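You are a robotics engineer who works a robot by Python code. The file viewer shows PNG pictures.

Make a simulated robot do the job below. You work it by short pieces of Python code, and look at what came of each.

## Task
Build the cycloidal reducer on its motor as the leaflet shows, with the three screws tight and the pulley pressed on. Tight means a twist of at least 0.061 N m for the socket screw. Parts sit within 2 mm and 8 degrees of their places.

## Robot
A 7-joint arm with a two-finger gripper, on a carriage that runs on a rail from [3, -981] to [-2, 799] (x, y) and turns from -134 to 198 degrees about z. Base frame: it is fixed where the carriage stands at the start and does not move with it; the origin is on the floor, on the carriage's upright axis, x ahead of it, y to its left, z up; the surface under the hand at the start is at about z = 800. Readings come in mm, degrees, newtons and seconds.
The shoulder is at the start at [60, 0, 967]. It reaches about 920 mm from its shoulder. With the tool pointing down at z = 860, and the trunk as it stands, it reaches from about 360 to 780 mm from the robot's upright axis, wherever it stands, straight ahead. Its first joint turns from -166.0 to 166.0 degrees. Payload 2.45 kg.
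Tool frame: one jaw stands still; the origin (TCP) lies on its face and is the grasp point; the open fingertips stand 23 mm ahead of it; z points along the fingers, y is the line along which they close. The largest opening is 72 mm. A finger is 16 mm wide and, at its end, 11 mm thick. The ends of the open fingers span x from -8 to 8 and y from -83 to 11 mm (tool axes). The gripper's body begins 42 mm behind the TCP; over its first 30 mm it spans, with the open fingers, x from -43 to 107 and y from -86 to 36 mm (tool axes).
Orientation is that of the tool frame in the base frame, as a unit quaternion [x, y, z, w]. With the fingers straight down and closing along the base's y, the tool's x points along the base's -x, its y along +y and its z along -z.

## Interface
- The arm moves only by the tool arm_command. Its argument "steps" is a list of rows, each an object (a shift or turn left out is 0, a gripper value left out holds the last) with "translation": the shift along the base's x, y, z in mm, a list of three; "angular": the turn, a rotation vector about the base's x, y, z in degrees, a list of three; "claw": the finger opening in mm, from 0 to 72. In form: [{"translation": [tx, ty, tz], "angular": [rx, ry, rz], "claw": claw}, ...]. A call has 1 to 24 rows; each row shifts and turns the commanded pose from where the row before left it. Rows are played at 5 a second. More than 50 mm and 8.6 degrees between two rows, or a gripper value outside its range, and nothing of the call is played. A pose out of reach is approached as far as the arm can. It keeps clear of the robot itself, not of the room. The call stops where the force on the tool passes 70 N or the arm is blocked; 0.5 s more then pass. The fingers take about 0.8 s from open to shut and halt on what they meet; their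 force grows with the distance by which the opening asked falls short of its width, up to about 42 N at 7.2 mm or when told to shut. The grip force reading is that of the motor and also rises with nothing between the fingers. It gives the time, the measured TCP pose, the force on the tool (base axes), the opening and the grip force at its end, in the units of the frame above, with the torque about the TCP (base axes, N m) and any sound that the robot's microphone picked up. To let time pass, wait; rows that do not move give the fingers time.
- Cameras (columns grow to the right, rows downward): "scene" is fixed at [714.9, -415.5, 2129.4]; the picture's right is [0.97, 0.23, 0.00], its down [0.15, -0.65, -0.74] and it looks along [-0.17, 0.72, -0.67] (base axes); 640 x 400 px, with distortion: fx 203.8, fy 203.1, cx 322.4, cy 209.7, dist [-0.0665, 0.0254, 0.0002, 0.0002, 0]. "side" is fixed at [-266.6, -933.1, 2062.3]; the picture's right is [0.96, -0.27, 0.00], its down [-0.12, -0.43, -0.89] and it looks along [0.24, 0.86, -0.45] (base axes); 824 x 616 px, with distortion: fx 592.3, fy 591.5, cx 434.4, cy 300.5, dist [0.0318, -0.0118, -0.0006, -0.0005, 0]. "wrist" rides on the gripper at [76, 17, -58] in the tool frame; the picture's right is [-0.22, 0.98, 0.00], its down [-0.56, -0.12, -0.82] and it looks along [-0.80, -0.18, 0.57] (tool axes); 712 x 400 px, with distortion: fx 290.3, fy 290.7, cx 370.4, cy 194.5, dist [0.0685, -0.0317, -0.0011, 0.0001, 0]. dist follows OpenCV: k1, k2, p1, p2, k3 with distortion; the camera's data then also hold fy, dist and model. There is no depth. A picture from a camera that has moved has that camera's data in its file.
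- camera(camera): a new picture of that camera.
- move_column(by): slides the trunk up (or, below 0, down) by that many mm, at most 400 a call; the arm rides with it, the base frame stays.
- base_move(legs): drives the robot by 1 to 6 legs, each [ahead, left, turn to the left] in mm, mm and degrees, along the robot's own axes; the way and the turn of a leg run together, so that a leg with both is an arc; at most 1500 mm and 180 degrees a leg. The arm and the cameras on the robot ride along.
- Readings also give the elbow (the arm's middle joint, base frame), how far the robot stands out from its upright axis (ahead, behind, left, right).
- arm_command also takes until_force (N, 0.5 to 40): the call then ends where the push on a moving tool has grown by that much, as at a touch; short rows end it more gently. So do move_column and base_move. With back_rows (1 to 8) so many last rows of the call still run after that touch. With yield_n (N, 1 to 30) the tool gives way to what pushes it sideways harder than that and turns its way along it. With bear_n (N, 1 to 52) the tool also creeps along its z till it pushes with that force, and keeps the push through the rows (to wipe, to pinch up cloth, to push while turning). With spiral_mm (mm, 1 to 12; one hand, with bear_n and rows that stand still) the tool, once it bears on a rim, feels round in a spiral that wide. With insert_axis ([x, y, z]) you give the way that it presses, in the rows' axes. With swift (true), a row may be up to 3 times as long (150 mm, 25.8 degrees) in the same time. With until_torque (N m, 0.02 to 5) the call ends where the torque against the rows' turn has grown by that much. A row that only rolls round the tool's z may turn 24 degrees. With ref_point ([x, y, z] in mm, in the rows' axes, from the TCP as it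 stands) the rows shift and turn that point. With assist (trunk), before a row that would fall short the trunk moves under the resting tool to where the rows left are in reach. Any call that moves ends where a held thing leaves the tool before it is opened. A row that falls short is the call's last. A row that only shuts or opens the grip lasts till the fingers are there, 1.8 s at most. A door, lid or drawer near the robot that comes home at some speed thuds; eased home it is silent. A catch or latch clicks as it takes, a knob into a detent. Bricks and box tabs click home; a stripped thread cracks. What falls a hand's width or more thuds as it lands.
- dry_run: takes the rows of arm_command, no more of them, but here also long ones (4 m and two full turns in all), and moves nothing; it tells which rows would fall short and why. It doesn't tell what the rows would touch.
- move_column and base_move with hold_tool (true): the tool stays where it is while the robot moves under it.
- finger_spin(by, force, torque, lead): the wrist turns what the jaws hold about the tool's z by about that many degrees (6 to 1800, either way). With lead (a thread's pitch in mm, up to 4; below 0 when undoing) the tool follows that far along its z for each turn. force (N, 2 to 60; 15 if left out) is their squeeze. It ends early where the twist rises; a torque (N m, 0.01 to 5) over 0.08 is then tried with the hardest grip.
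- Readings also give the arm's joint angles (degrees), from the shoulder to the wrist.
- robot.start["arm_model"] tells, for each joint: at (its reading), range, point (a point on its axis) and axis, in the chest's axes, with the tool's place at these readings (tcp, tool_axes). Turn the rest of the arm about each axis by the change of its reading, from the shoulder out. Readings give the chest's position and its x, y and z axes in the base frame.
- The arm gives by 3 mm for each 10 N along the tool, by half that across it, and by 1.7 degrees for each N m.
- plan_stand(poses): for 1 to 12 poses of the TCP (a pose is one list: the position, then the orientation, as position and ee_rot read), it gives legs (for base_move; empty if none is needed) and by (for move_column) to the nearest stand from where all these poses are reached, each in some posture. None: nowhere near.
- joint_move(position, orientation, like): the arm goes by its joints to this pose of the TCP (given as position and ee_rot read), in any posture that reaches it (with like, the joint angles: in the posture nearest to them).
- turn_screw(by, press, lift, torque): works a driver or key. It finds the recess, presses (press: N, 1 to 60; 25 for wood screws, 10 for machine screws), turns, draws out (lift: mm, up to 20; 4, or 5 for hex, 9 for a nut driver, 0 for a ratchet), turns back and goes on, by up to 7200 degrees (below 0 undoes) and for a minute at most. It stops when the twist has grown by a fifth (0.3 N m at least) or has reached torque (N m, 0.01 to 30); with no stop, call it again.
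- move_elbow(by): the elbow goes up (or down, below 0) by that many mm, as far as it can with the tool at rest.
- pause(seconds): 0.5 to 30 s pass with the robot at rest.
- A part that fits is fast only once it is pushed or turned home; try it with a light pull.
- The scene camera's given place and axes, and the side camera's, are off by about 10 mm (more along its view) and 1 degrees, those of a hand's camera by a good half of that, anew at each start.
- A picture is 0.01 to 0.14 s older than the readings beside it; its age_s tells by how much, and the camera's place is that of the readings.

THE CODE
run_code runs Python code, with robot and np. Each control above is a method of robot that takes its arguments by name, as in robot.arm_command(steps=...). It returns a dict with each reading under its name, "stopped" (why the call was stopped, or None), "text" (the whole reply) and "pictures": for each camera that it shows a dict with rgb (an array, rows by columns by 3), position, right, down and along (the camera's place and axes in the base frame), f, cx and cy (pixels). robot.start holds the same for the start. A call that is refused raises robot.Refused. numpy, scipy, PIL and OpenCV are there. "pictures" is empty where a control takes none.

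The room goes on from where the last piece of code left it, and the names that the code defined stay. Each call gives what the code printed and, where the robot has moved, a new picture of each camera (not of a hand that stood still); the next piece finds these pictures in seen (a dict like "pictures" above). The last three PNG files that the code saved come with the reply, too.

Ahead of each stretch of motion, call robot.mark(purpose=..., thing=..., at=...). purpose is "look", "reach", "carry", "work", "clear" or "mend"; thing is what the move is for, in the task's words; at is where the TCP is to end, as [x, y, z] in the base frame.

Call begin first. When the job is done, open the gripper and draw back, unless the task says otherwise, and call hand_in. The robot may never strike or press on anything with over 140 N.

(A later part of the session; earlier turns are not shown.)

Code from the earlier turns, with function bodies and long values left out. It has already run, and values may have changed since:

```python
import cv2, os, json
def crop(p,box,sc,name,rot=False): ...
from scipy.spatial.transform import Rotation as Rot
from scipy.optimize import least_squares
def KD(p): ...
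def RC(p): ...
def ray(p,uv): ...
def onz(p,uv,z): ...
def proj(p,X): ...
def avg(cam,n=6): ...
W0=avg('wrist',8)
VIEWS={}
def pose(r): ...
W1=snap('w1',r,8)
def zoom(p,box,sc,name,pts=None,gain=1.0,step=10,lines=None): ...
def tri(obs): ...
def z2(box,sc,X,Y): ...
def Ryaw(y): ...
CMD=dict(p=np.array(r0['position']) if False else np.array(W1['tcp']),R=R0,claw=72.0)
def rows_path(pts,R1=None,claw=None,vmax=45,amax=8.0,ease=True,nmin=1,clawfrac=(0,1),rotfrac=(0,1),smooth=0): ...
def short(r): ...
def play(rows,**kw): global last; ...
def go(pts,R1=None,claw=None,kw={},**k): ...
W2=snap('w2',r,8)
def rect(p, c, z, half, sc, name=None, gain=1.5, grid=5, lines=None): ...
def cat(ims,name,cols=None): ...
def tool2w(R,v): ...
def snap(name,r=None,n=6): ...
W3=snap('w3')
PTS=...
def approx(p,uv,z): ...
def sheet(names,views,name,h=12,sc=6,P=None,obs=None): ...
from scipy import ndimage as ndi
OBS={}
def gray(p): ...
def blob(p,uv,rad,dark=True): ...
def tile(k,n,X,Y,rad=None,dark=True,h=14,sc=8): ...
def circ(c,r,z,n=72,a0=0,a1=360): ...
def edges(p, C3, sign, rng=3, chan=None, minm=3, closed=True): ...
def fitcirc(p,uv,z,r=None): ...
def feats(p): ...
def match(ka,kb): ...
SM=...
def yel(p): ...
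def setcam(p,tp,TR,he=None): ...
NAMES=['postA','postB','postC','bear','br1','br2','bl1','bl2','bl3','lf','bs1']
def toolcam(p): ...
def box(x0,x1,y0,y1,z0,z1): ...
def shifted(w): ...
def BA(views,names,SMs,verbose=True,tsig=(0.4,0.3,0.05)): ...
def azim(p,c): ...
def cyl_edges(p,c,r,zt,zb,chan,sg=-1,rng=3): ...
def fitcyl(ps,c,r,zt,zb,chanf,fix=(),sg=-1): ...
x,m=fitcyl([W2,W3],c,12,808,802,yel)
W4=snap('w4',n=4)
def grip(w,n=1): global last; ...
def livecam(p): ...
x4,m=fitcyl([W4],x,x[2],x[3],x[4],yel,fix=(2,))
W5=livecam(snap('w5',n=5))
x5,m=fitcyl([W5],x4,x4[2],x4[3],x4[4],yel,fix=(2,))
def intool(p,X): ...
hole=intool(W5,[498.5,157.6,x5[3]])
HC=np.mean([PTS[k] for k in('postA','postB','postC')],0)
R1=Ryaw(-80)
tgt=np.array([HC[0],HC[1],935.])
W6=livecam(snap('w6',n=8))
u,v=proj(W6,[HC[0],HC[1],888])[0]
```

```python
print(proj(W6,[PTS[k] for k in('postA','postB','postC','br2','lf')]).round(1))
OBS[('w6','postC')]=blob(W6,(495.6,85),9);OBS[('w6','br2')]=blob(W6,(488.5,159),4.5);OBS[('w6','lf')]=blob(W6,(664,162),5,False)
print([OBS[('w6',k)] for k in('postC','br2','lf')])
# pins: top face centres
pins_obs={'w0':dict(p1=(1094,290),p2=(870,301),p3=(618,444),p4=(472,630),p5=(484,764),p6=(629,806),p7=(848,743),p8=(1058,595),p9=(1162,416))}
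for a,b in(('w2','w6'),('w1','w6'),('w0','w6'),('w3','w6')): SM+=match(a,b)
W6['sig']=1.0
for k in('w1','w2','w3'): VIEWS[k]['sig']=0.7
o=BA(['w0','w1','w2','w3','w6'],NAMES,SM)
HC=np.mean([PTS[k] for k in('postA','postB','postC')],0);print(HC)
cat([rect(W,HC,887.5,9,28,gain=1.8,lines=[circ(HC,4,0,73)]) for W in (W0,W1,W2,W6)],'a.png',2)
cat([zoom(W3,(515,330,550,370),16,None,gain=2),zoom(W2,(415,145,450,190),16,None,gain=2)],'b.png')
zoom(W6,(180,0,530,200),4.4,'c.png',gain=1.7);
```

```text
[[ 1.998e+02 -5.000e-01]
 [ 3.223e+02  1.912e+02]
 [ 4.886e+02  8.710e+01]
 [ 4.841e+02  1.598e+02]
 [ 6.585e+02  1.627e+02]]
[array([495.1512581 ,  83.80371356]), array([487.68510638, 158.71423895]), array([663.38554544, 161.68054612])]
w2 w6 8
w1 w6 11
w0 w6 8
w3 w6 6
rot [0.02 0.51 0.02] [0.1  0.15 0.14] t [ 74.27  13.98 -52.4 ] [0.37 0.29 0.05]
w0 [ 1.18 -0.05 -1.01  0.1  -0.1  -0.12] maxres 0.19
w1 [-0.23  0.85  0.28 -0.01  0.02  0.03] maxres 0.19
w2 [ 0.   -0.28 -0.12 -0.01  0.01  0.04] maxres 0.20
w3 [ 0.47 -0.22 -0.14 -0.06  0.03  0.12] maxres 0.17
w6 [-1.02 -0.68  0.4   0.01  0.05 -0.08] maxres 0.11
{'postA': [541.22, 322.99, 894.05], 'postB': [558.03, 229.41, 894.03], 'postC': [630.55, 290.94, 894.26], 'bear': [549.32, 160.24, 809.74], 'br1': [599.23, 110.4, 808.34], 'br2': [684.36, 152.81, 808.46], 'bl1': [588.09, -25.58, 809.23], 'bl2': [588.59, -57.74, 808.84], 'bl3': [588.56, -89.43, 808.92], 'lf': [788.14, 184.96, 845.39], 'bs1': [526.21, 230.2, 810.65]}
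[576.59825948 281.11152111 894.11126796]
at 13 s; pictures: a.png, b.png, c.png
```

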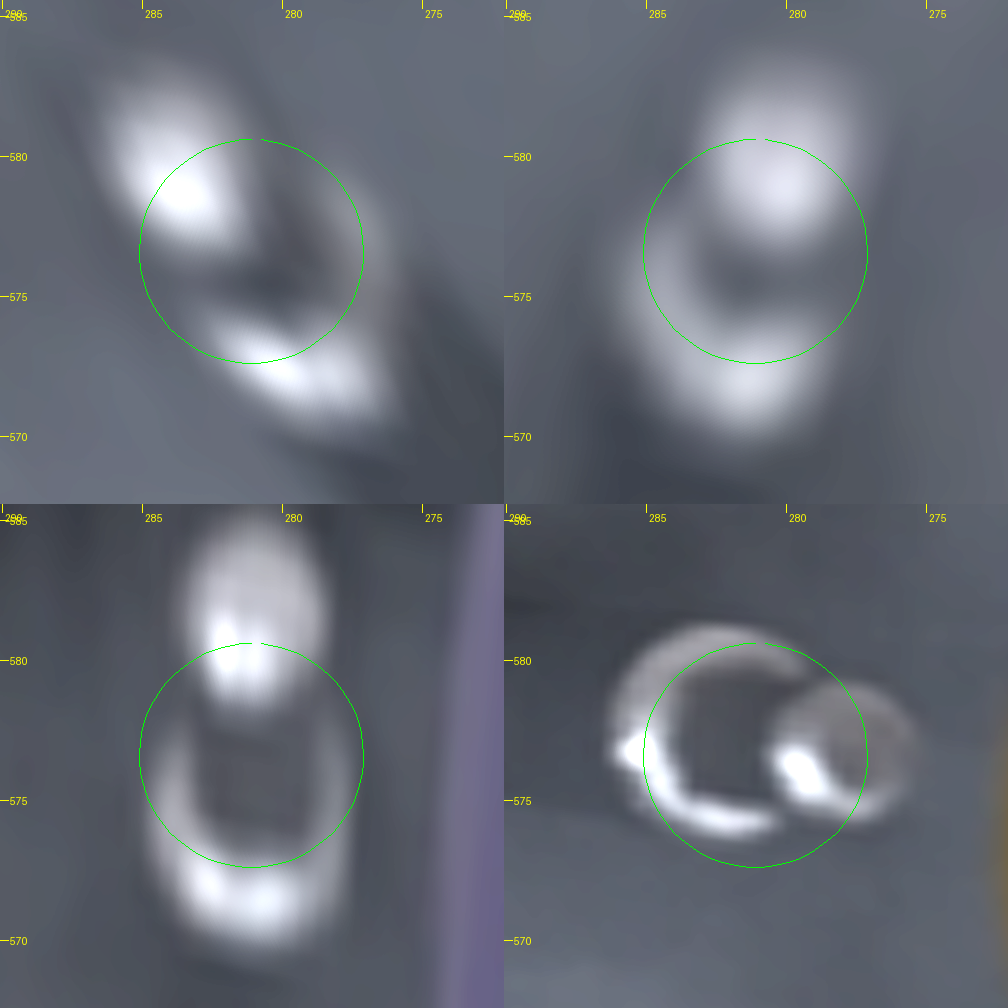

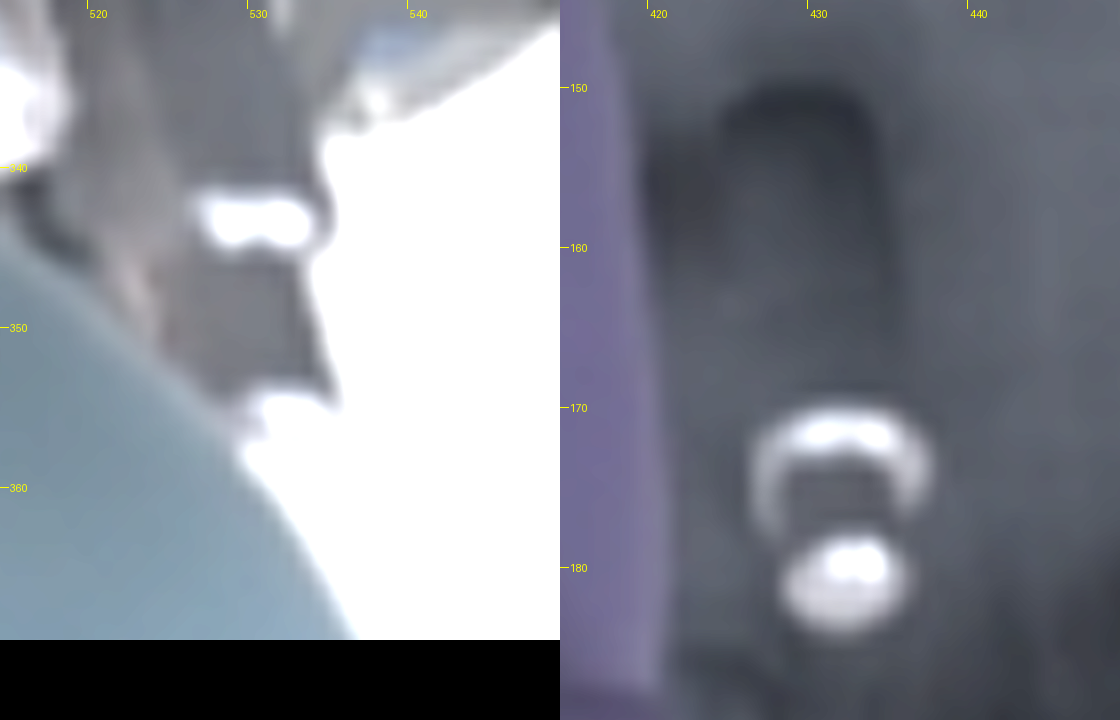

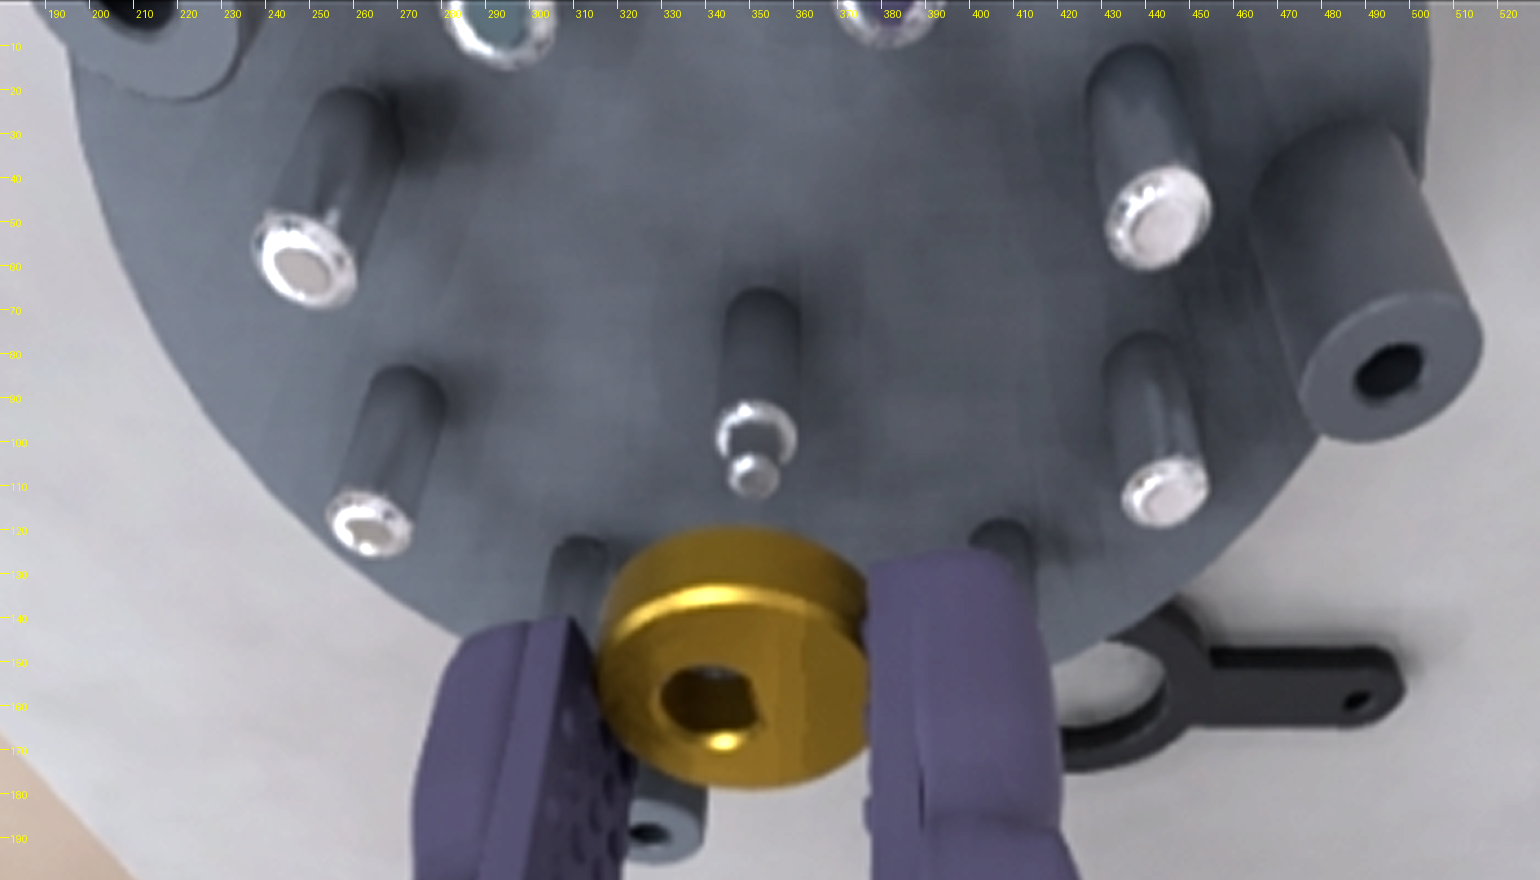

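```python
R1=Ryaw(-172)
tgt=np.array([HC[0],HC[1],932.]);tgt[:2]-=R1.apply(hole)[:2]
mid=np.array([HC[0],HC[1],933.5]);mid[:2]-=Ryaw(-126).apply(hole)[:2]
rows,_,_=rows_path([mid,tgt],R1,smooth=10)
d=robot.dry_run(steps=rows);print(d['text'])
r=go([mid,tgt],R1,smooth=10);print(r['joint angles'])
W7=livecam(snap('w7',n=10))
crop(W7,(0,0,712,400),2.2,'a.png',True)
u,v=proj(W7,[HC[0],HC[1],886])[0]
zoom(W7,(u-30,v-40,u+30,v+30),14,'b.png',gain=1.7);
```

```text
every row is in reach
13 rows t15.8 pos [576.2, 267.1, 932.8] F [-0.3, -0.6, -1.1] T [-0.05, 0.03, 0.01] w 22.5 gf 24.5 stop None
[-36.3, 47.8, -63.4, 98.3, 25.4, 76.6, 108.8]
at 16 s; pictures: scene, wrist, side, a.png, b.png
```

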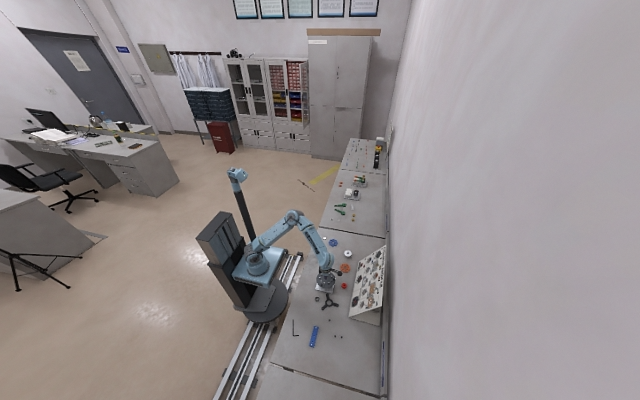

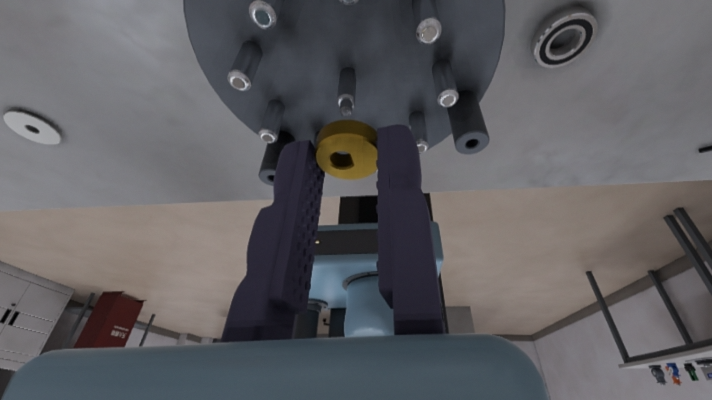

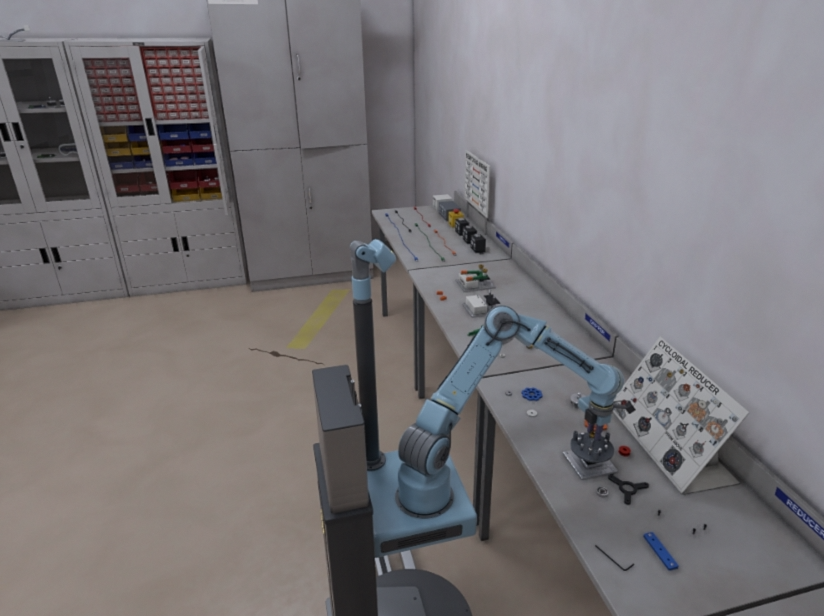

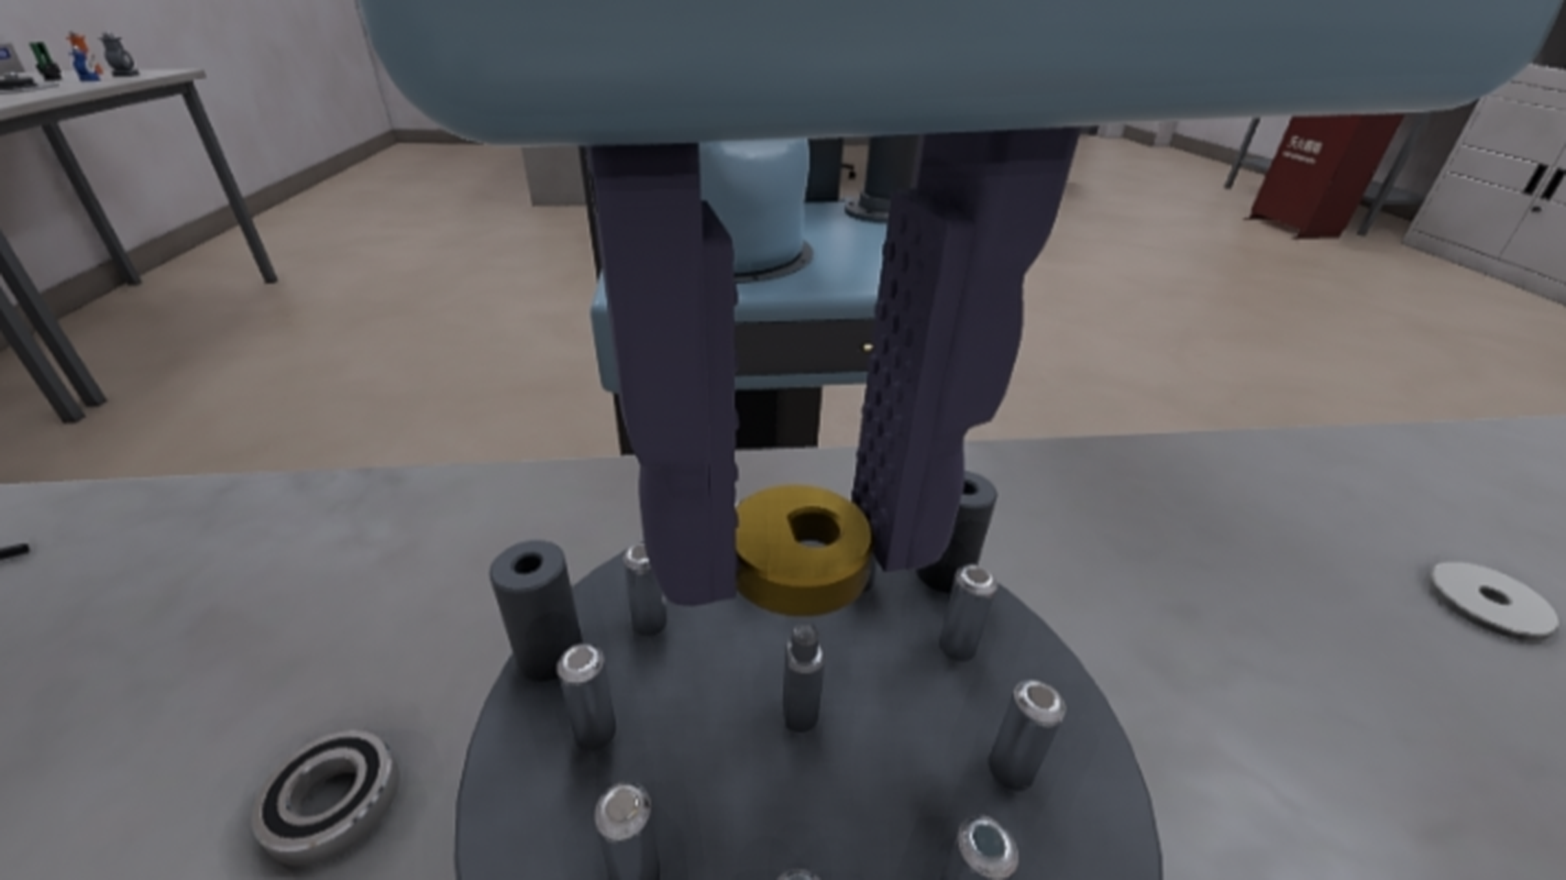

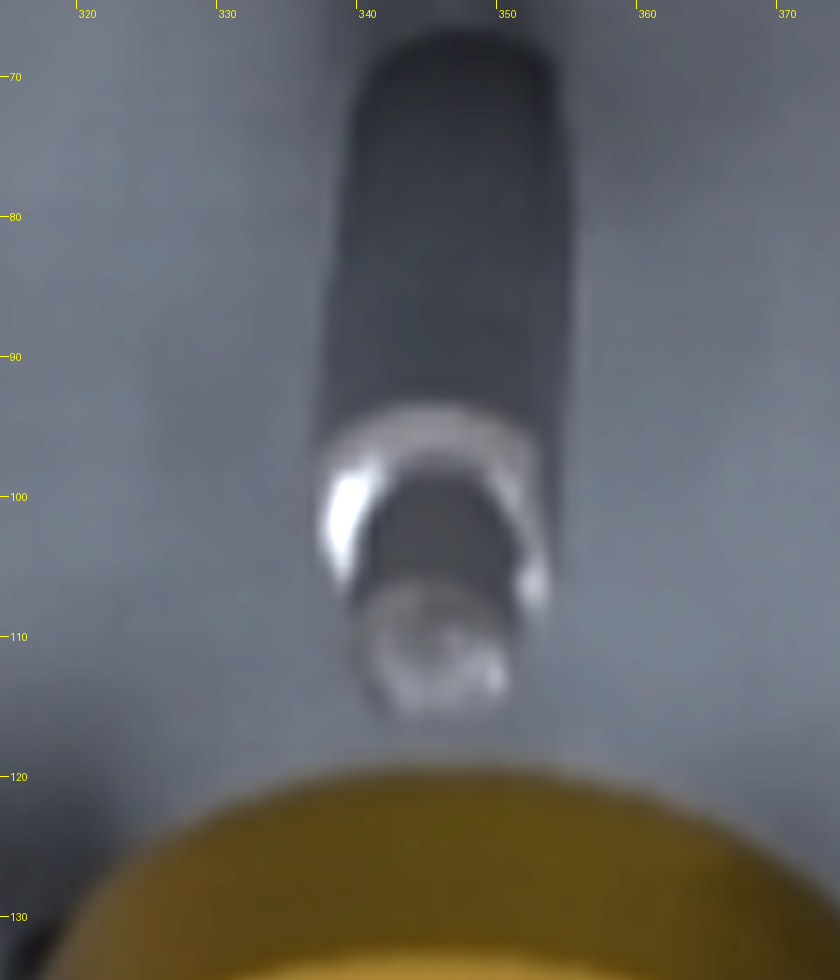

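```python
OBS[('w7','postB')]=blob(W7,(471.5,143.5),7.5)
p=W7;c=onz(p,(565.5,39.5),809.8);cs=[]
for r_,sg in((13.0,1),(10.2,-1)):
    for it in range(4):
        e,_=edges(p,circ(c,r_,809.8),sg,3);a,m=fitcirc(p,e,809.8);c=a[:2];r_=a[2]
    cs.append(a);print(a.round(2),round(m,3),len(e))
c=np.mean(cs,0);OBS[('w7','bear')]=proj(p,[c[0],c[1],809.8])[0]
W7['sig']=1.0
o=BA(['w0','w1','w2','w3','w6','w7'],NAMES,SM)
HC=np.mean([PTS[k] for k in('postA','postB','postC')],0);print(HC)
pa=lambda n,ph,R,z:np.array([[HC[0]+R*np.cos(np.radians(ph+360/n*i)),HC[1]+R*np.sin(np.radians(ph+360/n*i)),z] for i in range(n)])
ph=np.degrees(np.arctan2(PTS['postC'][1]-HC[1],PTS['postC'][0]-HC[0]));print(ph,[np.linalg.norm(PTS[k]-HC) for k in('postA','postB','postC')])
def hl(p,zp=888.5,zb=867,Rr=66):
    return [proj(p,circ(HC,Rr,zb,120))]+[proj(p,circ(q,2.5,zp,20)) for q in pa(9,ph+20,40,zp)]+[proj(p,circ(q,7,HC[2],30)) for q in pa(3,ph,55,HC[2])]+[proj(p,circ(q,4,zb,20)) for q in pa(9,ph+20,40,zp)]
zoom(W7,(170,0,530,200),4.3,'a.png',gain=1.7,lines=hl(W7));
zoom(W6,(170,0,530,200),4.3,'b.png',gain=1.7,lines=hl(W6));
zoom(W2,(325,50,545,235),6,'c.png',gain=1.7,lines=hl(W2));
```

```text
[549.93 158.61  13.34] 0.034 72
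[549.91 158.64  10.25] 0.041 72
rot [0.04 0.58 0.11] [0.09 0.13 0.12] t [ 74.18  13.95 -52.4 ] [0.36 0.28 0.05]
w0 [ 1.25  0.09 -0.64  0.11 -0.1  -0.12] maxres 0.17
w1 [-0.18  1.11  0.19  0.    0.03  0.03] maxres 0.21
w2 [ 0.06 -0.36 -0.19 -0.01  0.02  0.04] maxres 0.18
w3 [ 0.56 -0.57 -0.19 -0.07  0.07  0.12] maxres 0.17
w6 [-0.82 -0.59  0.74 -0.04 -0.   -0.07] maxres 0.12
w7 [-0.61  0.2  -0.07  0.07 -0.   -0.01] maxres 0.07
{'postA': [541.44, 322.67, 893.82], 'postB': [558.34, 229.07, 893.87], 'postC': [630.75, 290.57, 894.14], 'bear': [549.45, 159.68, 809.87], 'br1': [599.43, 109.84, 808.48], 'br2': [684.5, 152.28, 808.58], 'bl1': [588.27, -26.17, 809.66], 'bl2': [588.76, -58.34, 809.32], 'bl3': [588.73, -90.03, 809.47], 'lf': [788.51, 184.5, 845.38], 'bs1': [526.43, 229.66, 810.52]}
[576.8417937  280.7701726  893.94419869]
10.302085158418803 [np.float64(54.85684293759574), np.float64(54.912526506428165), np.float64(54.791979627672774)]
at 16 s; pictures: a.png, b.png, c.png
```

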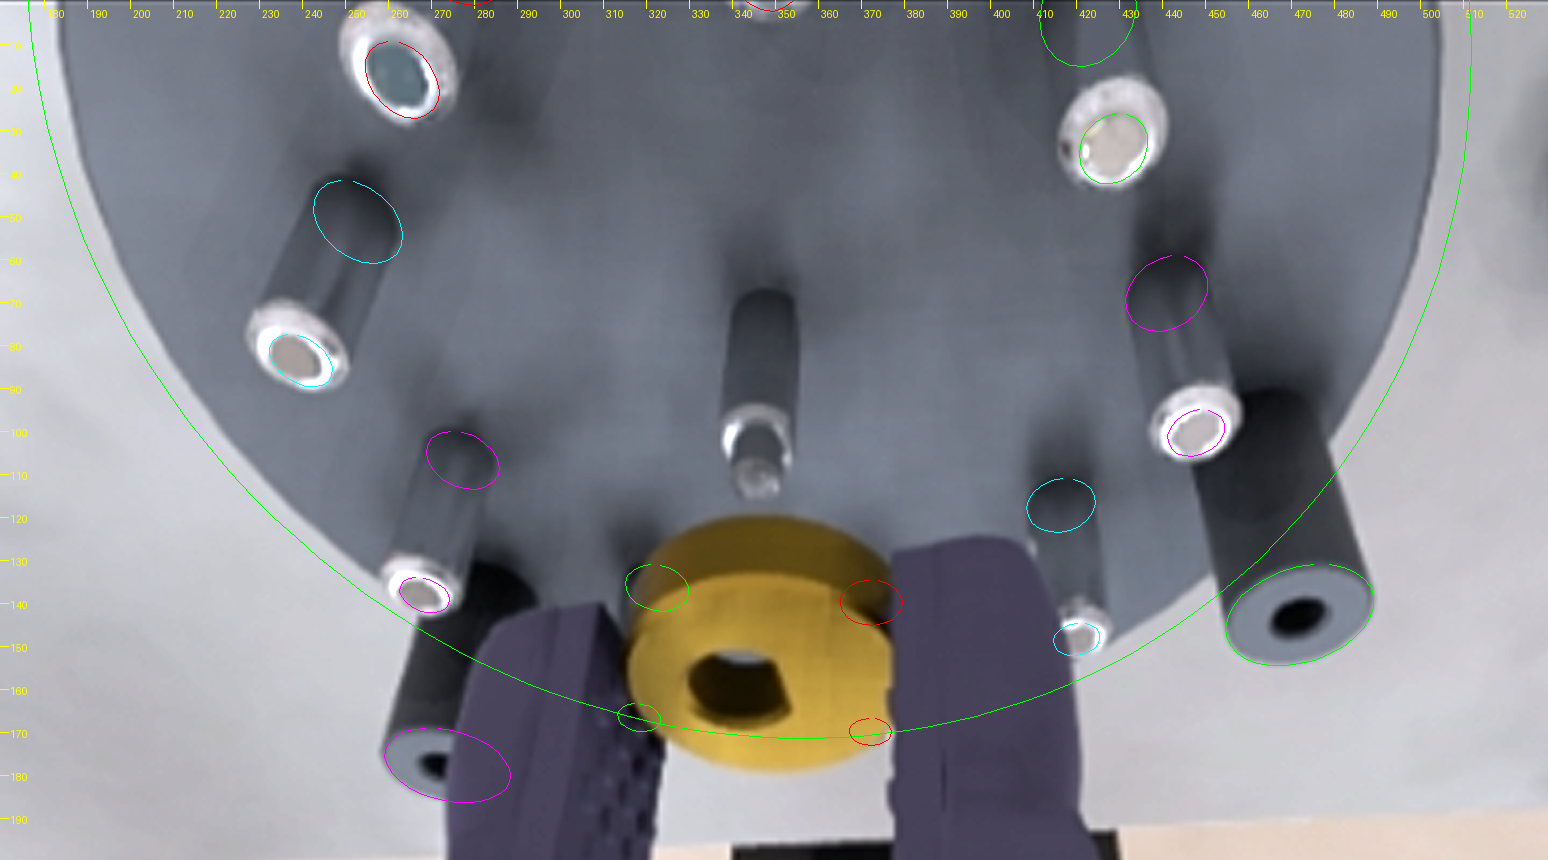

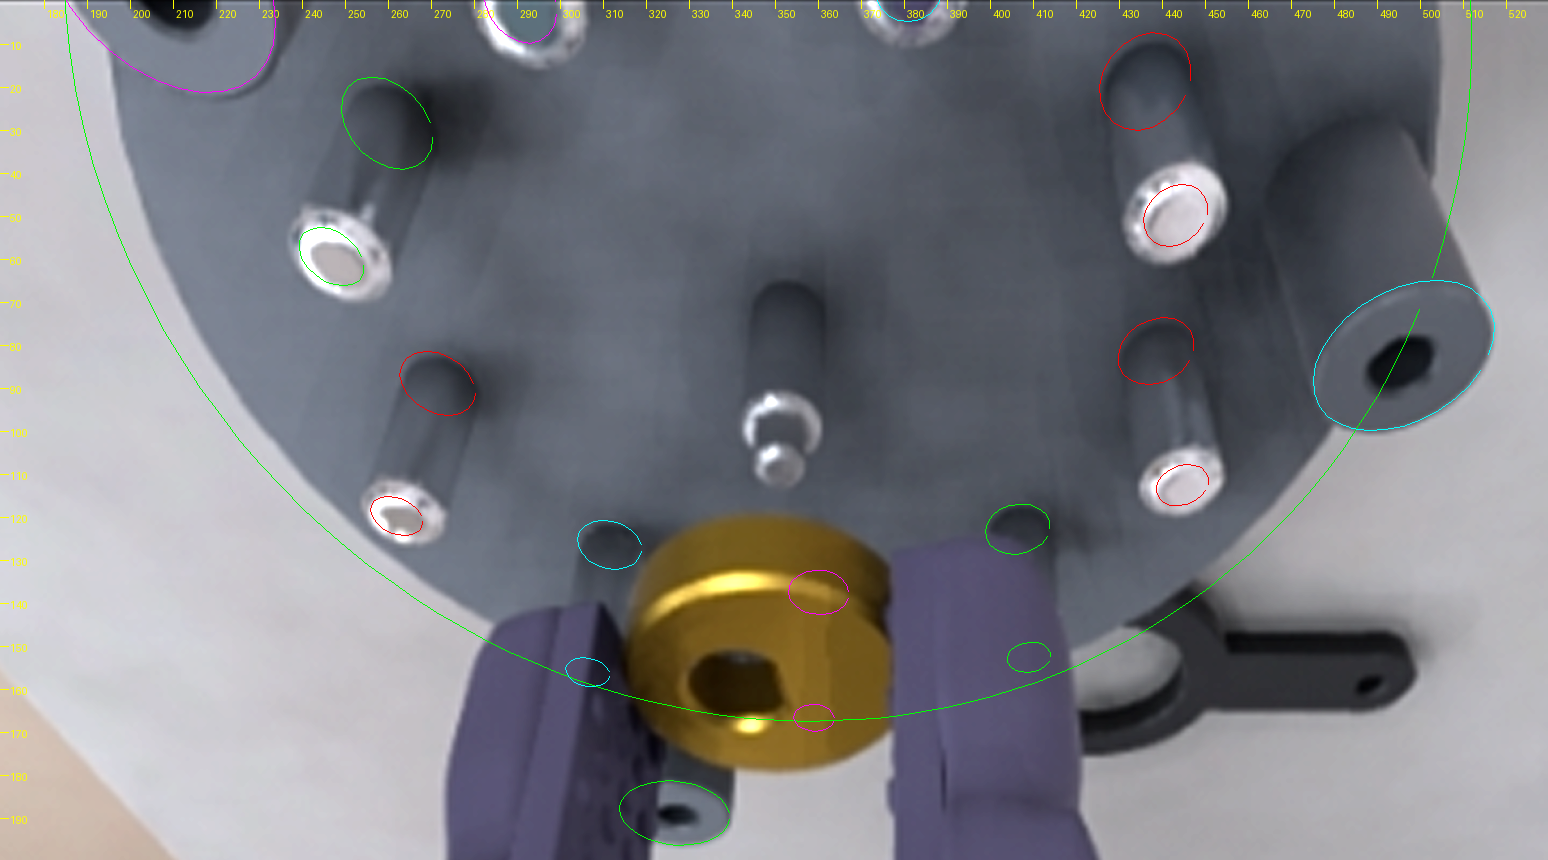

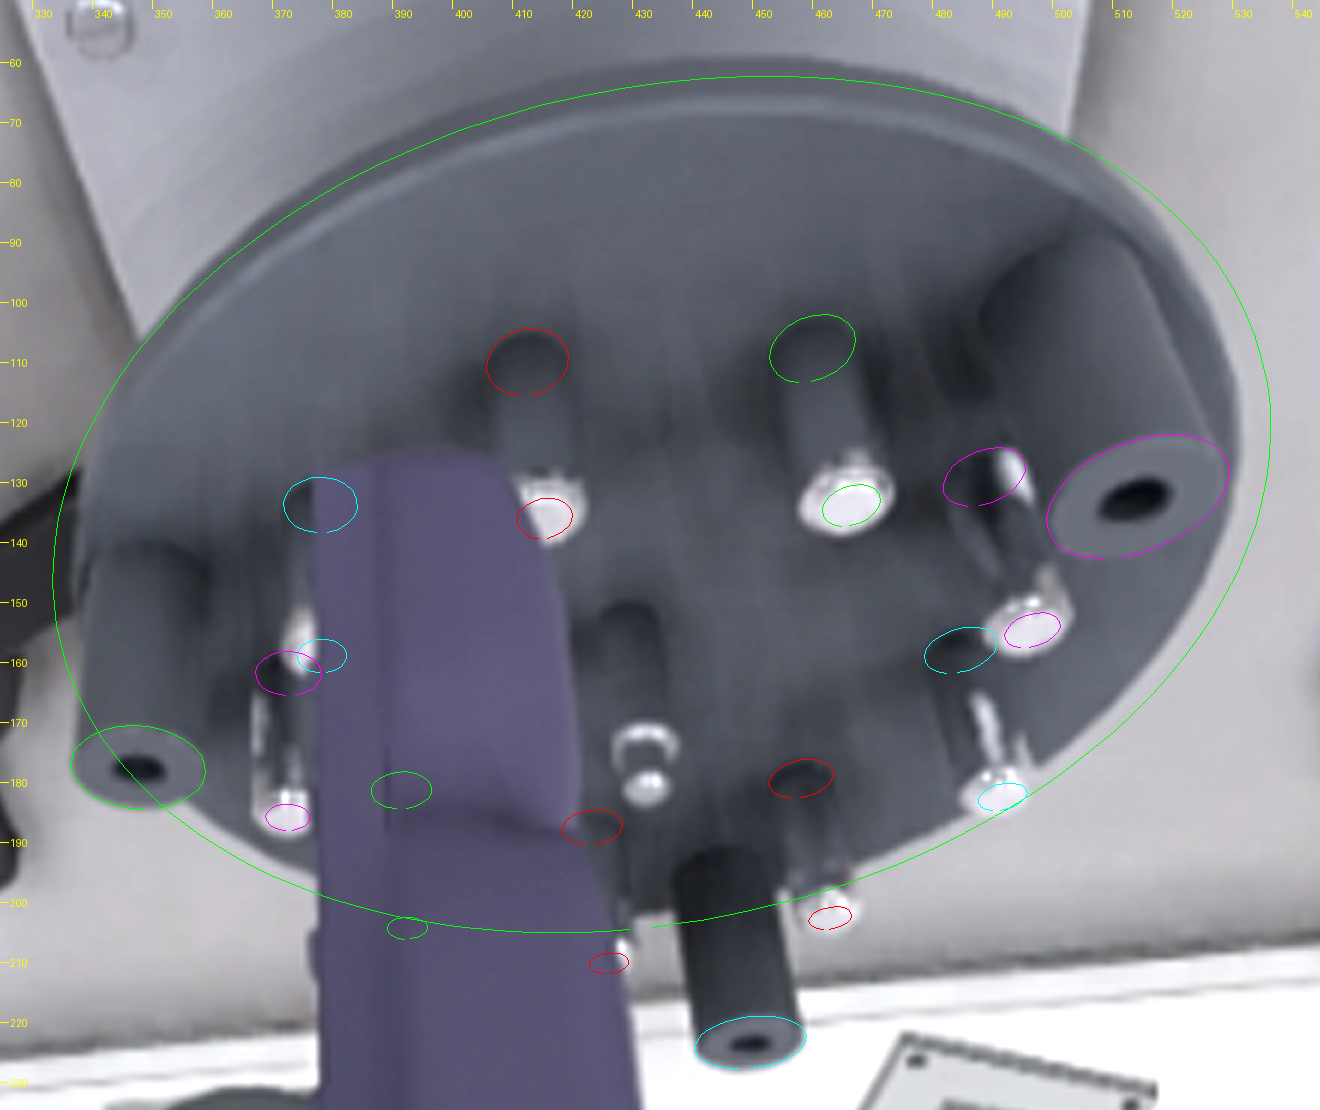

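```python
HM=dict(c=HC[:2].copy(),ph=ph,zpost=894.0,zpin=888.5,zpl=867.0,Rpl=63.0,rpost=7.0,rhole=2.2,rpin=2.1,Rpin=40.0,dph=20.0)
def ring(n,ph_,R): return [HM['c']+R*np.array([np.cos(np.radians(ph_+360/n*i)),np.sin(np.radians(ph_+360/n*i))]) for i in range(n)]
def hcircles(M,use=('plate','post','hole','pin')):
    C={}
    rg=lambda n,ph_,R:[M['c']+R*np.array([np.cos(np.radians(ph_+360/n*i)),np.sin(np.radians(ph_+360/n*i))]) for i in range(n)]
    if 'plate' in use: C['plate']=(M['c'],M['Rpl'],M['zpl'])
    for i,q in enumerate(rg(3,M['ph'],55)):
        if 'post' in use: C['post%d'%i]=(q,M['rpost'],M['zpost'])
        if 'hole' in use: C['hole%d'%i]=(q,M['rhole'],M['zpost'])
    if 'pin' in use:
        for i,q in enumerate(rg(9,M['ph']+M['dph'],M['Rpin'])): C['pin%d'%i]=(q,M['rpin'],M['zpin'])
    return C
def occ(p):
    if 'occ' not in p:
        a=cv2.GaussianBlur(p['rgb'],(0,0),1).astype(float);R,G,B=a[...,0],a[...,1],a[...,2]
        m=((B-G>7)&(R-G>0.5))|(a.max(2)-a.min(2)>38)
        m=ndi.binary_opening(m,iterations=2);m[335:,:560]=True
        p['occ']=ndi.binary_dilation(m,iterations=4)
    return p['occ']
def inpoly(p,uv,poly): return np.array([cv2.pointPolygonTest(np.array(poly,np.float32),(float(u),float(v)),False)>=0 for u,v in uv],bool)
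def hedges(p,M,rng,use=('plate','post','hole','pin'),skip=()):
    E={}
    for n,(c,r,z) in hcircles(M,use).items():
        if n in skip: continue
        a=azim(p,c)
        if ((np.r_[c,z]-p['position'])@p['along'])<20: continue
        if n=='plate':
            h=np.degrees(np.arccos(min(1,r/np.linalg.norm(c-p['position'][:2]))))
            e,_=edges(p,circ(c,r,z,160,a-175+h,a+175-h),1,rng,minm=6)
        elif n.startswith('post'): e,_=edges(p,circ(c,r,z,30),0,rng,minm=4)
        elif n.startswith('hole'): e,_=edges(p,circ(c,r,z,20),1,rng,minm=6)
        else: e,_=edges(p,circ(c,r,z,14),1,min(rng,2),minm=6)
        if len(e)==0: continue
        e=e[~occ(p)[e[:,1].round().astype(int),e[:,0].round().astype(int)]]
        if len(e)>=5: E[n]=e
    return E
def cres(p,e,c,r,z):
    X=onz(p,e,z);d=X[:,:2]-c;n=np.linalg.norm(d,axis=1);u=d/n[:,None]
    Q=np.c_[c+u*r,np.full(len(u),z)];a=proj(p,Q);t=proj(p,Q+np.c_[-u[:,1],u[:,0],0*n]*0.01)-a;t/=np.linalg.norm(t,axis=1)[:,None]
    return (e-a)[:,0]*t[:,1]-(e-a)[:,1]*t[:,0]
def hfit(ps,free=(),use=('plate','post','hole','pin'),skip=(),rngs=(5,3,2),rsig=0.12,verbose=True):
    for rng in rngs:
        Es=[hedges(p,HM,rng,use,skip) for p in ps]
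        def un(x):
            M=dict(HM);M.update({k:x[6*len(ps)+i] for i,k in enumerate(free)});Q=[]
            for i,p in enumerate(ps):
                q={a:p[a] for a in('f','fy','cx','cy','dist')};d=x[6*i:6*i+6]
                setcam(q,p['cmd'][0]+d[:3],Rot.from_rotvec(d[3:],degrees=True)*p['cmd'][1]);Q.append(q)
            return M,Q
        def f(x):
            M,Q=un(x);C=hcircles(M,use);R=[]
            for i,(q,E) in enumerate(zip(Q,Es)):
                R+=[x[6*i:6*i+3]/3,x[6*i+3:6*i+6]/rsig]
                for n,e in E.items():
                    v=cres(q,e,*C[n])/0.3;R.append(0.6*np.sign(v)*np.sqrt(np.log1p(v*v)))
            return np.concatenate(R)
        x0=np.concatenate([np.r_[p['tp']-p['cmd'][0],(p['TR']*p['cmd'][1].inv()).as_rotvec(degrees=True)] for p in ps]+[[HM[k] for k in free]])
        o=least_squares(f,x0,x_scale='jac');M,Q=un(o.x);HM.update(M)
        for p,q in zip(ps,Q): p.update(q)
    sd=np.sqrt(np.diag(np.linalg.inv(o.jac.T@o.jac)))
    C=hcircles(HM,use)
    if verbose:
        for i,(p,E) in enumerate(zip(ps,Es)):
            print('dev',o.x[6*i:6*i+6].round(2),'sd',sd[6*i:6*i+3].round(2),' '.join('%s:%d/%.2f'%(n,len(e),np.median(np.abs(cres(p,e,*C[n])))) for n,e in E.items()))
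        if free: print({k:round(float(HM[k]),2) for k in free})
    for p,E in zip(ps,Es): p['E']=E
hfit([W2,W6,W7],free=('zpin','zpl','Rpl','rpost','rhole','rpin','Rpin','dph'))
def hshow(p,name,box=(170,0,530,200),sc=4.3,extra=[]):
    zoom(p,box,sc,name,gain=1.7,lines=[proj(p,circ(c,r,z,90,0,359.9)) for c,r,z in hcircles(HM).values()]+extra,pts=np.concatenate(list(p['E'].values())))
hshow(W7,'a.png')
cat([rect(W7,HM['c'],z,7,40,gain=1.8,lines=[circ(HM['c'],4,0,73),circ(HM['c'],2.5,0,73)]) for z in (886,887.5)],'b.png')
```

```text
dev [-0.19 -0.27  0.35 -0.01  0.15  0.06] sd [0.14 0.16 0.16] plate:85/0.11 post0:28/0.15 hole0:14/0.15 post1:18/0.19 hole1:20/0.14 post2:26/0.09 hole2:20/0.18
dev [-0.9  -0.08  1.19  0.    0.06 -0.09] sd [0.08 0.09 0.08] plate:64/0.09 post0:26/0.09 hole0:20/0.11 post1:9/1.18 hole1:5/0.62 post2:16/0.13 hole2:12/0.25 pin0:6/0.41 pin2:8/0.48 pin3:14/0.17 pin4:14/0.42 pin8:5/0.17
dev [-1.28  0.07 -0.36  0.06  0.03  0.12] sd [0.1  0.07 0.08] plate:67/0.10 post1:14/0.19 hole1:6/0.15 post2:29/0.16 hole2:20/0.16 pin0:14/0.15 pin1:14/0.13 pin2:14/0.28 pin5:5/0.07 pin6:13/0.19 pin7:10/0.92
{'zpin': 888.84, 'zpl': 865.9, 'Rpl': 63.81, 'rpost': 6.95, 'rhole': 2.51, 'rpin': 2.09, 'Rpin': 39.88, 'dph': 20.05}
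at 16 s; pictures: a.png, b.png
```

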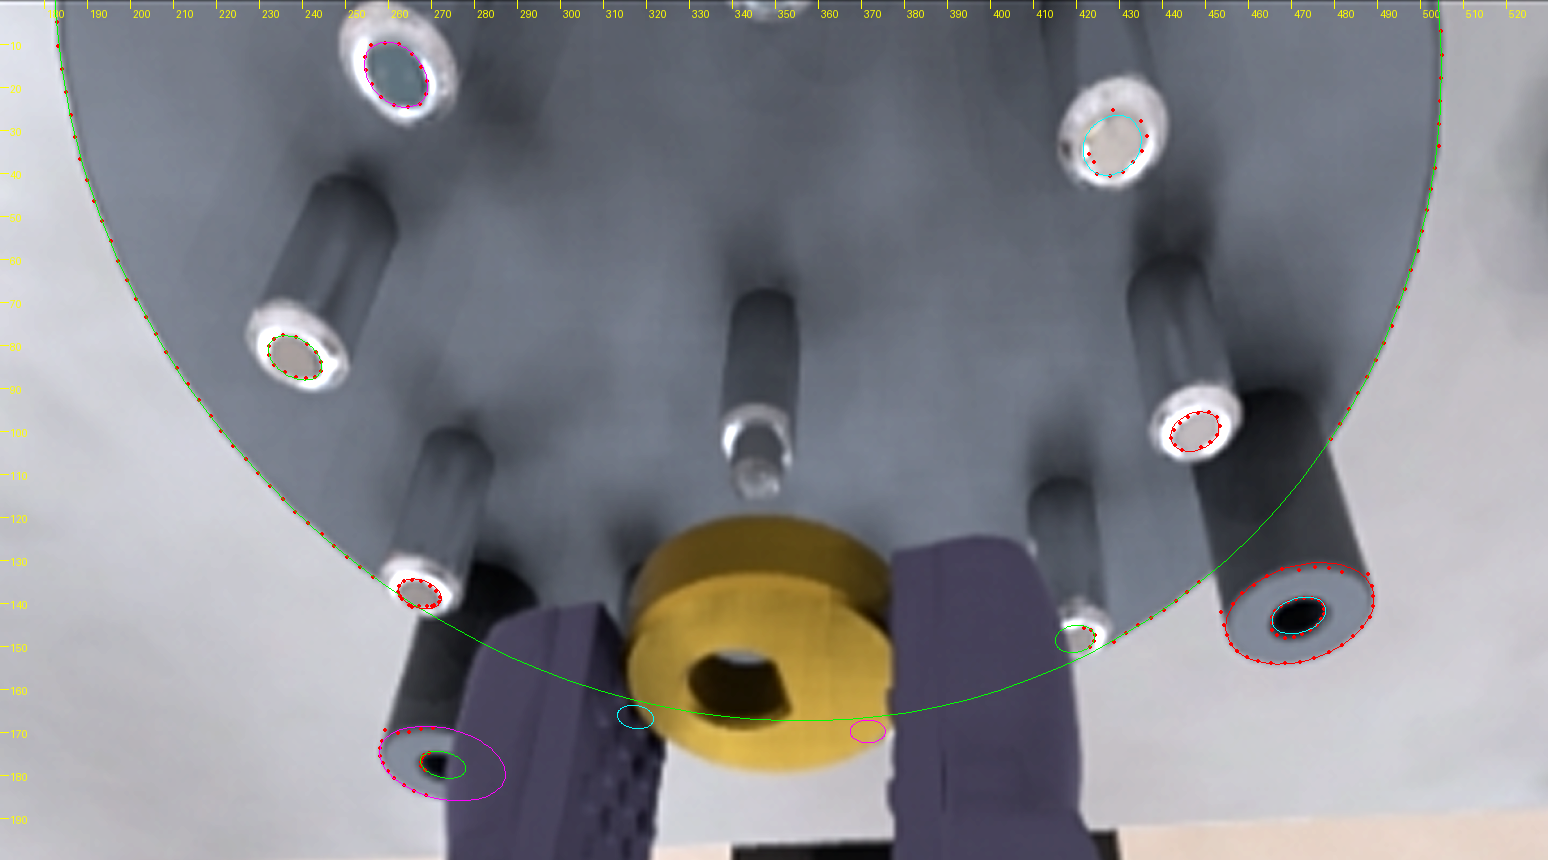

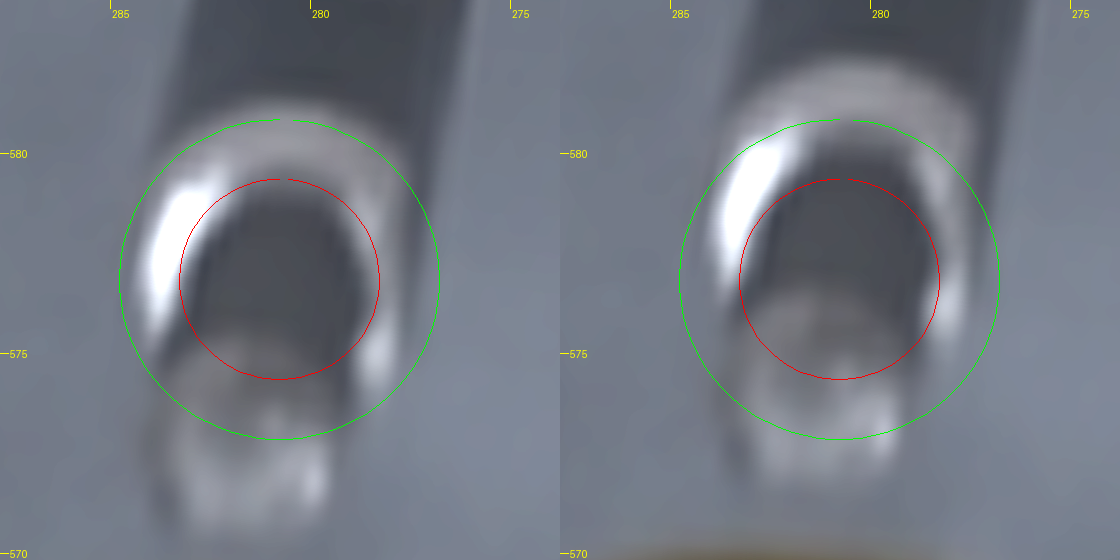

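```python
def profile(p,c,z0,z1,w=6):
    a=np.radians(azim(p,c));l=np.array([-np.sin(a),np.cos(a)]);ss=np.arange(-w,w+.01,0.05);o=[]
    for z in np.linspace(z0,z1,20):
        uv=proj(p,np.c_[c+ss[:,None]*l,np.full(len(ss),z)]);o.append(ndi.map_coordinates(gray(p),[uv[:,1],uv[:,0]],order=3))
    return ss,np.mean(o,0),np.degrees(a)
for p in (W7,W6):
    ss,pr,a=profile(p,HM['c'],872,879);print('az',a);print(' '.join('%.1f:%.0f'%(u,v) for u,v in zip(ss[::5],pr[::5])))
    d=np.gradient(ndi.gaussian_filter1d(pr,2));print('edges',ss[np.argmin(d[:120])].round(2),ss[120+np.argmax(d[120:])].round(2))
def dshape(c,r,d,ang,z,n=60):
    X=circ(c,r,z,n);u=np.array([np.cos(np.radians(ang)),np.sin(np.radians(ang))]);t=(X[:,:2]-c[:2])@u
    X[:,:2]-=np.clip(t-d,0,None)[:,None]*u;return X
zt=W7['tp'][2]-17.0
cc=W7['tp']+W7['TR'].apply([0.75,-11.23,17.0])
x7,m=fitcyl([W7],cc,11.7,zt,zt-7.3,yel,fix=(3,));print(x7.round(2),m)
hw=W7['tp']+W7['TR'].apply(hole);print(hw,HM['c'])
rect(W7,x7,zt,14,32,'a.png',gain=1.7,lines=[circ(x7,x7[2],0,90,0,359.9),dshape(hw,4.5,3.5,-86.5,0)]);
```

```text
az 167.22646931246882
-6.0:67 -5.8:67 -5.5:67 -5.3:67 -5.0:66 -4.8:66 -4.5:66 -4.3:63 -4.0:55 -3.8:46 -3.5:43 -3.3:43 -3.0:43 -2.8:43 -2.5:42 -2.3:42 -2.0:41 -1.8:41 -1.5:41 -1.3:41 -1.0:40 -0.8:40 -0.5:40 -0.3:40 -0.0:40 0.2:40 0.5:40 0.7:40 1.0:40 1.2:40 1.5:40 1.7:40 2.0:40 2.2:41 2.5:43 2.7:43 3.0:43 3.2:49 3.5:61 3.7:69 4.0:69 4.2:68 4.5:68 4.7:69 5.0:68 5.2:68 5.5:68 5.7:68 6.0:68
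edges -4.0 3.4
az -99.59356108407377
-6.0:54 -5.8:54 -5.5:53 -5.3:53 -5.0:52 -4.8:52 -4.5:51 -4.3:50 -4.0:48 -3.8:45 -3.5:44 -3.3:43 -3.0:44 -2.8:44 -2.5:44 -2.3:44 -2.0:44 -1.8:44 -1.5:44 -1.3:44 -1.0:44 -0.8:43 -0.5:43 -0.3:43 -0.0:42 0.2:42 0.5:42 0.7:41 1.0:41 1.2:40 1.5:40 1.7:39 2.0:39 2.2:39 2.5:38 2.7:38 3.0:37 3.2:37 3.5:36 3.7:35 4.0:35 4.2:37 4.5:38 4.7:38 5.0:38 5.2:38 5.5:39 5.7:39 6.0:39
edges -3.95 4.2
[575.1  278.81  11.58 914.64 907.34] 0.052810179038573046
[575.28237469 281.19492204 914.42524397] [576.8417937 280.7701726]
at 16 s; pictures: a.png
```

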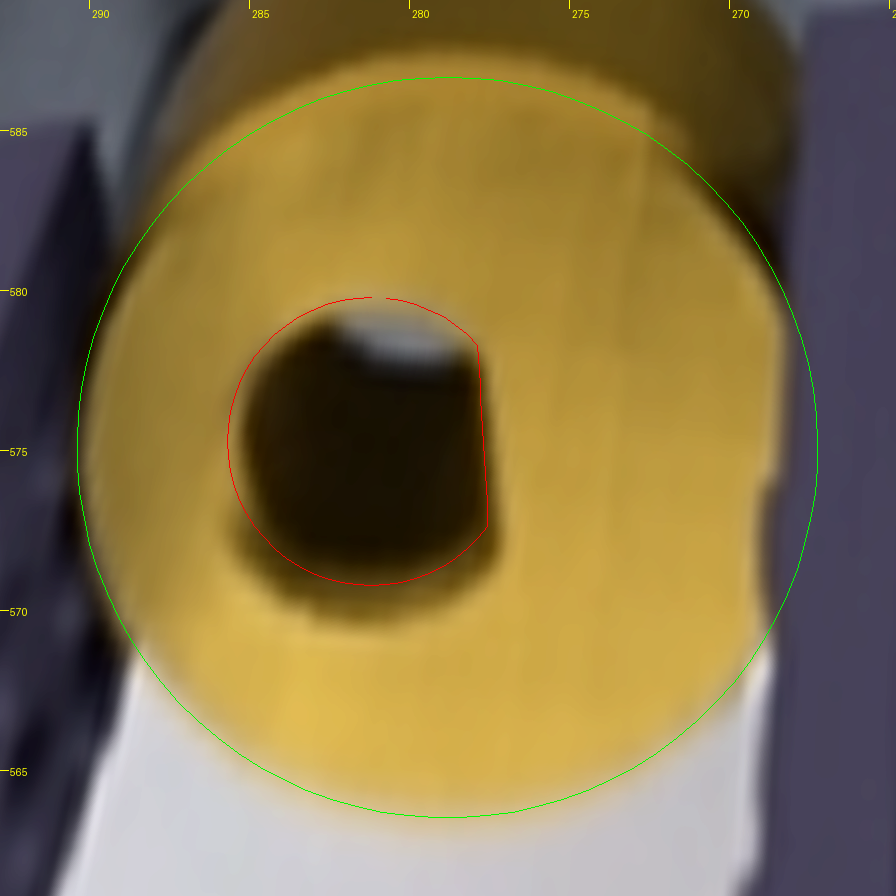

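```python
holeT=intool(W7,[574.97,281.25,zt]);print(holeT)
def aim(p,ptT,target,R1):
    # command that brings the tool point ptT to target, given the deviation seen in view p
    dev=p['tp']-p['cmd'][0];dR=p['TR']*p['cmd'][1].inv()
    return np.array(target,float)-(dR*R1).apply(ptT)-dev
R1=Ryaw(-178)
botT=np.array([holeT[0],holeT[1],24.9])
tgt=aim(W7,botT,[HM['c'][0],HM['c'][1],893.5],R1);print(tgt-CMD['p'])
go(tgt,R1,vmax=6)
def look(name,n=5,prev=None,**k):
    p=livecam(snap(name,n=n))
    if prev is not None: setcam(p,p['cmd'][0]+prev['tp']-prev['cmd'][0],prev['TR']*prev['cmd'][1].inv()*p['cmd'][1])
    hfit([p],**k);return p
W8=look('w8',prev=W7)
print(W8['tp']+W8['TR'].apply(botT)-np.r_[HM['c'],0])
hshow(W8,'a.png',box=(150,20,550,250),sc=3.9)
```

```text
[  0.76335127 -14.06402992  17.01593201]
[  0.40233199  -0.54028871 -13.25339263]
4 rows t16.9 pos [576.9, 267.5, 919.4] F [0.2, 0.2, -0.3] T [0.01, -0.03, -0.04] w 22.5 gf 24.6 stop None
dev [-0.66  0.31  0.2   0.02 -0.07 -0.06] sd [0.05 0.05 0.04] plate:92/0.13 post0:7/0.21 post2:30/0.26 hole2:20/0.20 pin0:14/0.22 pin1:13/0.23 pin2:9/0.13 pin3:8/0.46 pin5:10/0.32 pin6:12/0.33 pin8:9/0.27
[7.00080176e-01 2.21102373e-01 8.94052899e+02]
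at 17 s; pictures: scene, wrist, side, a.png
```

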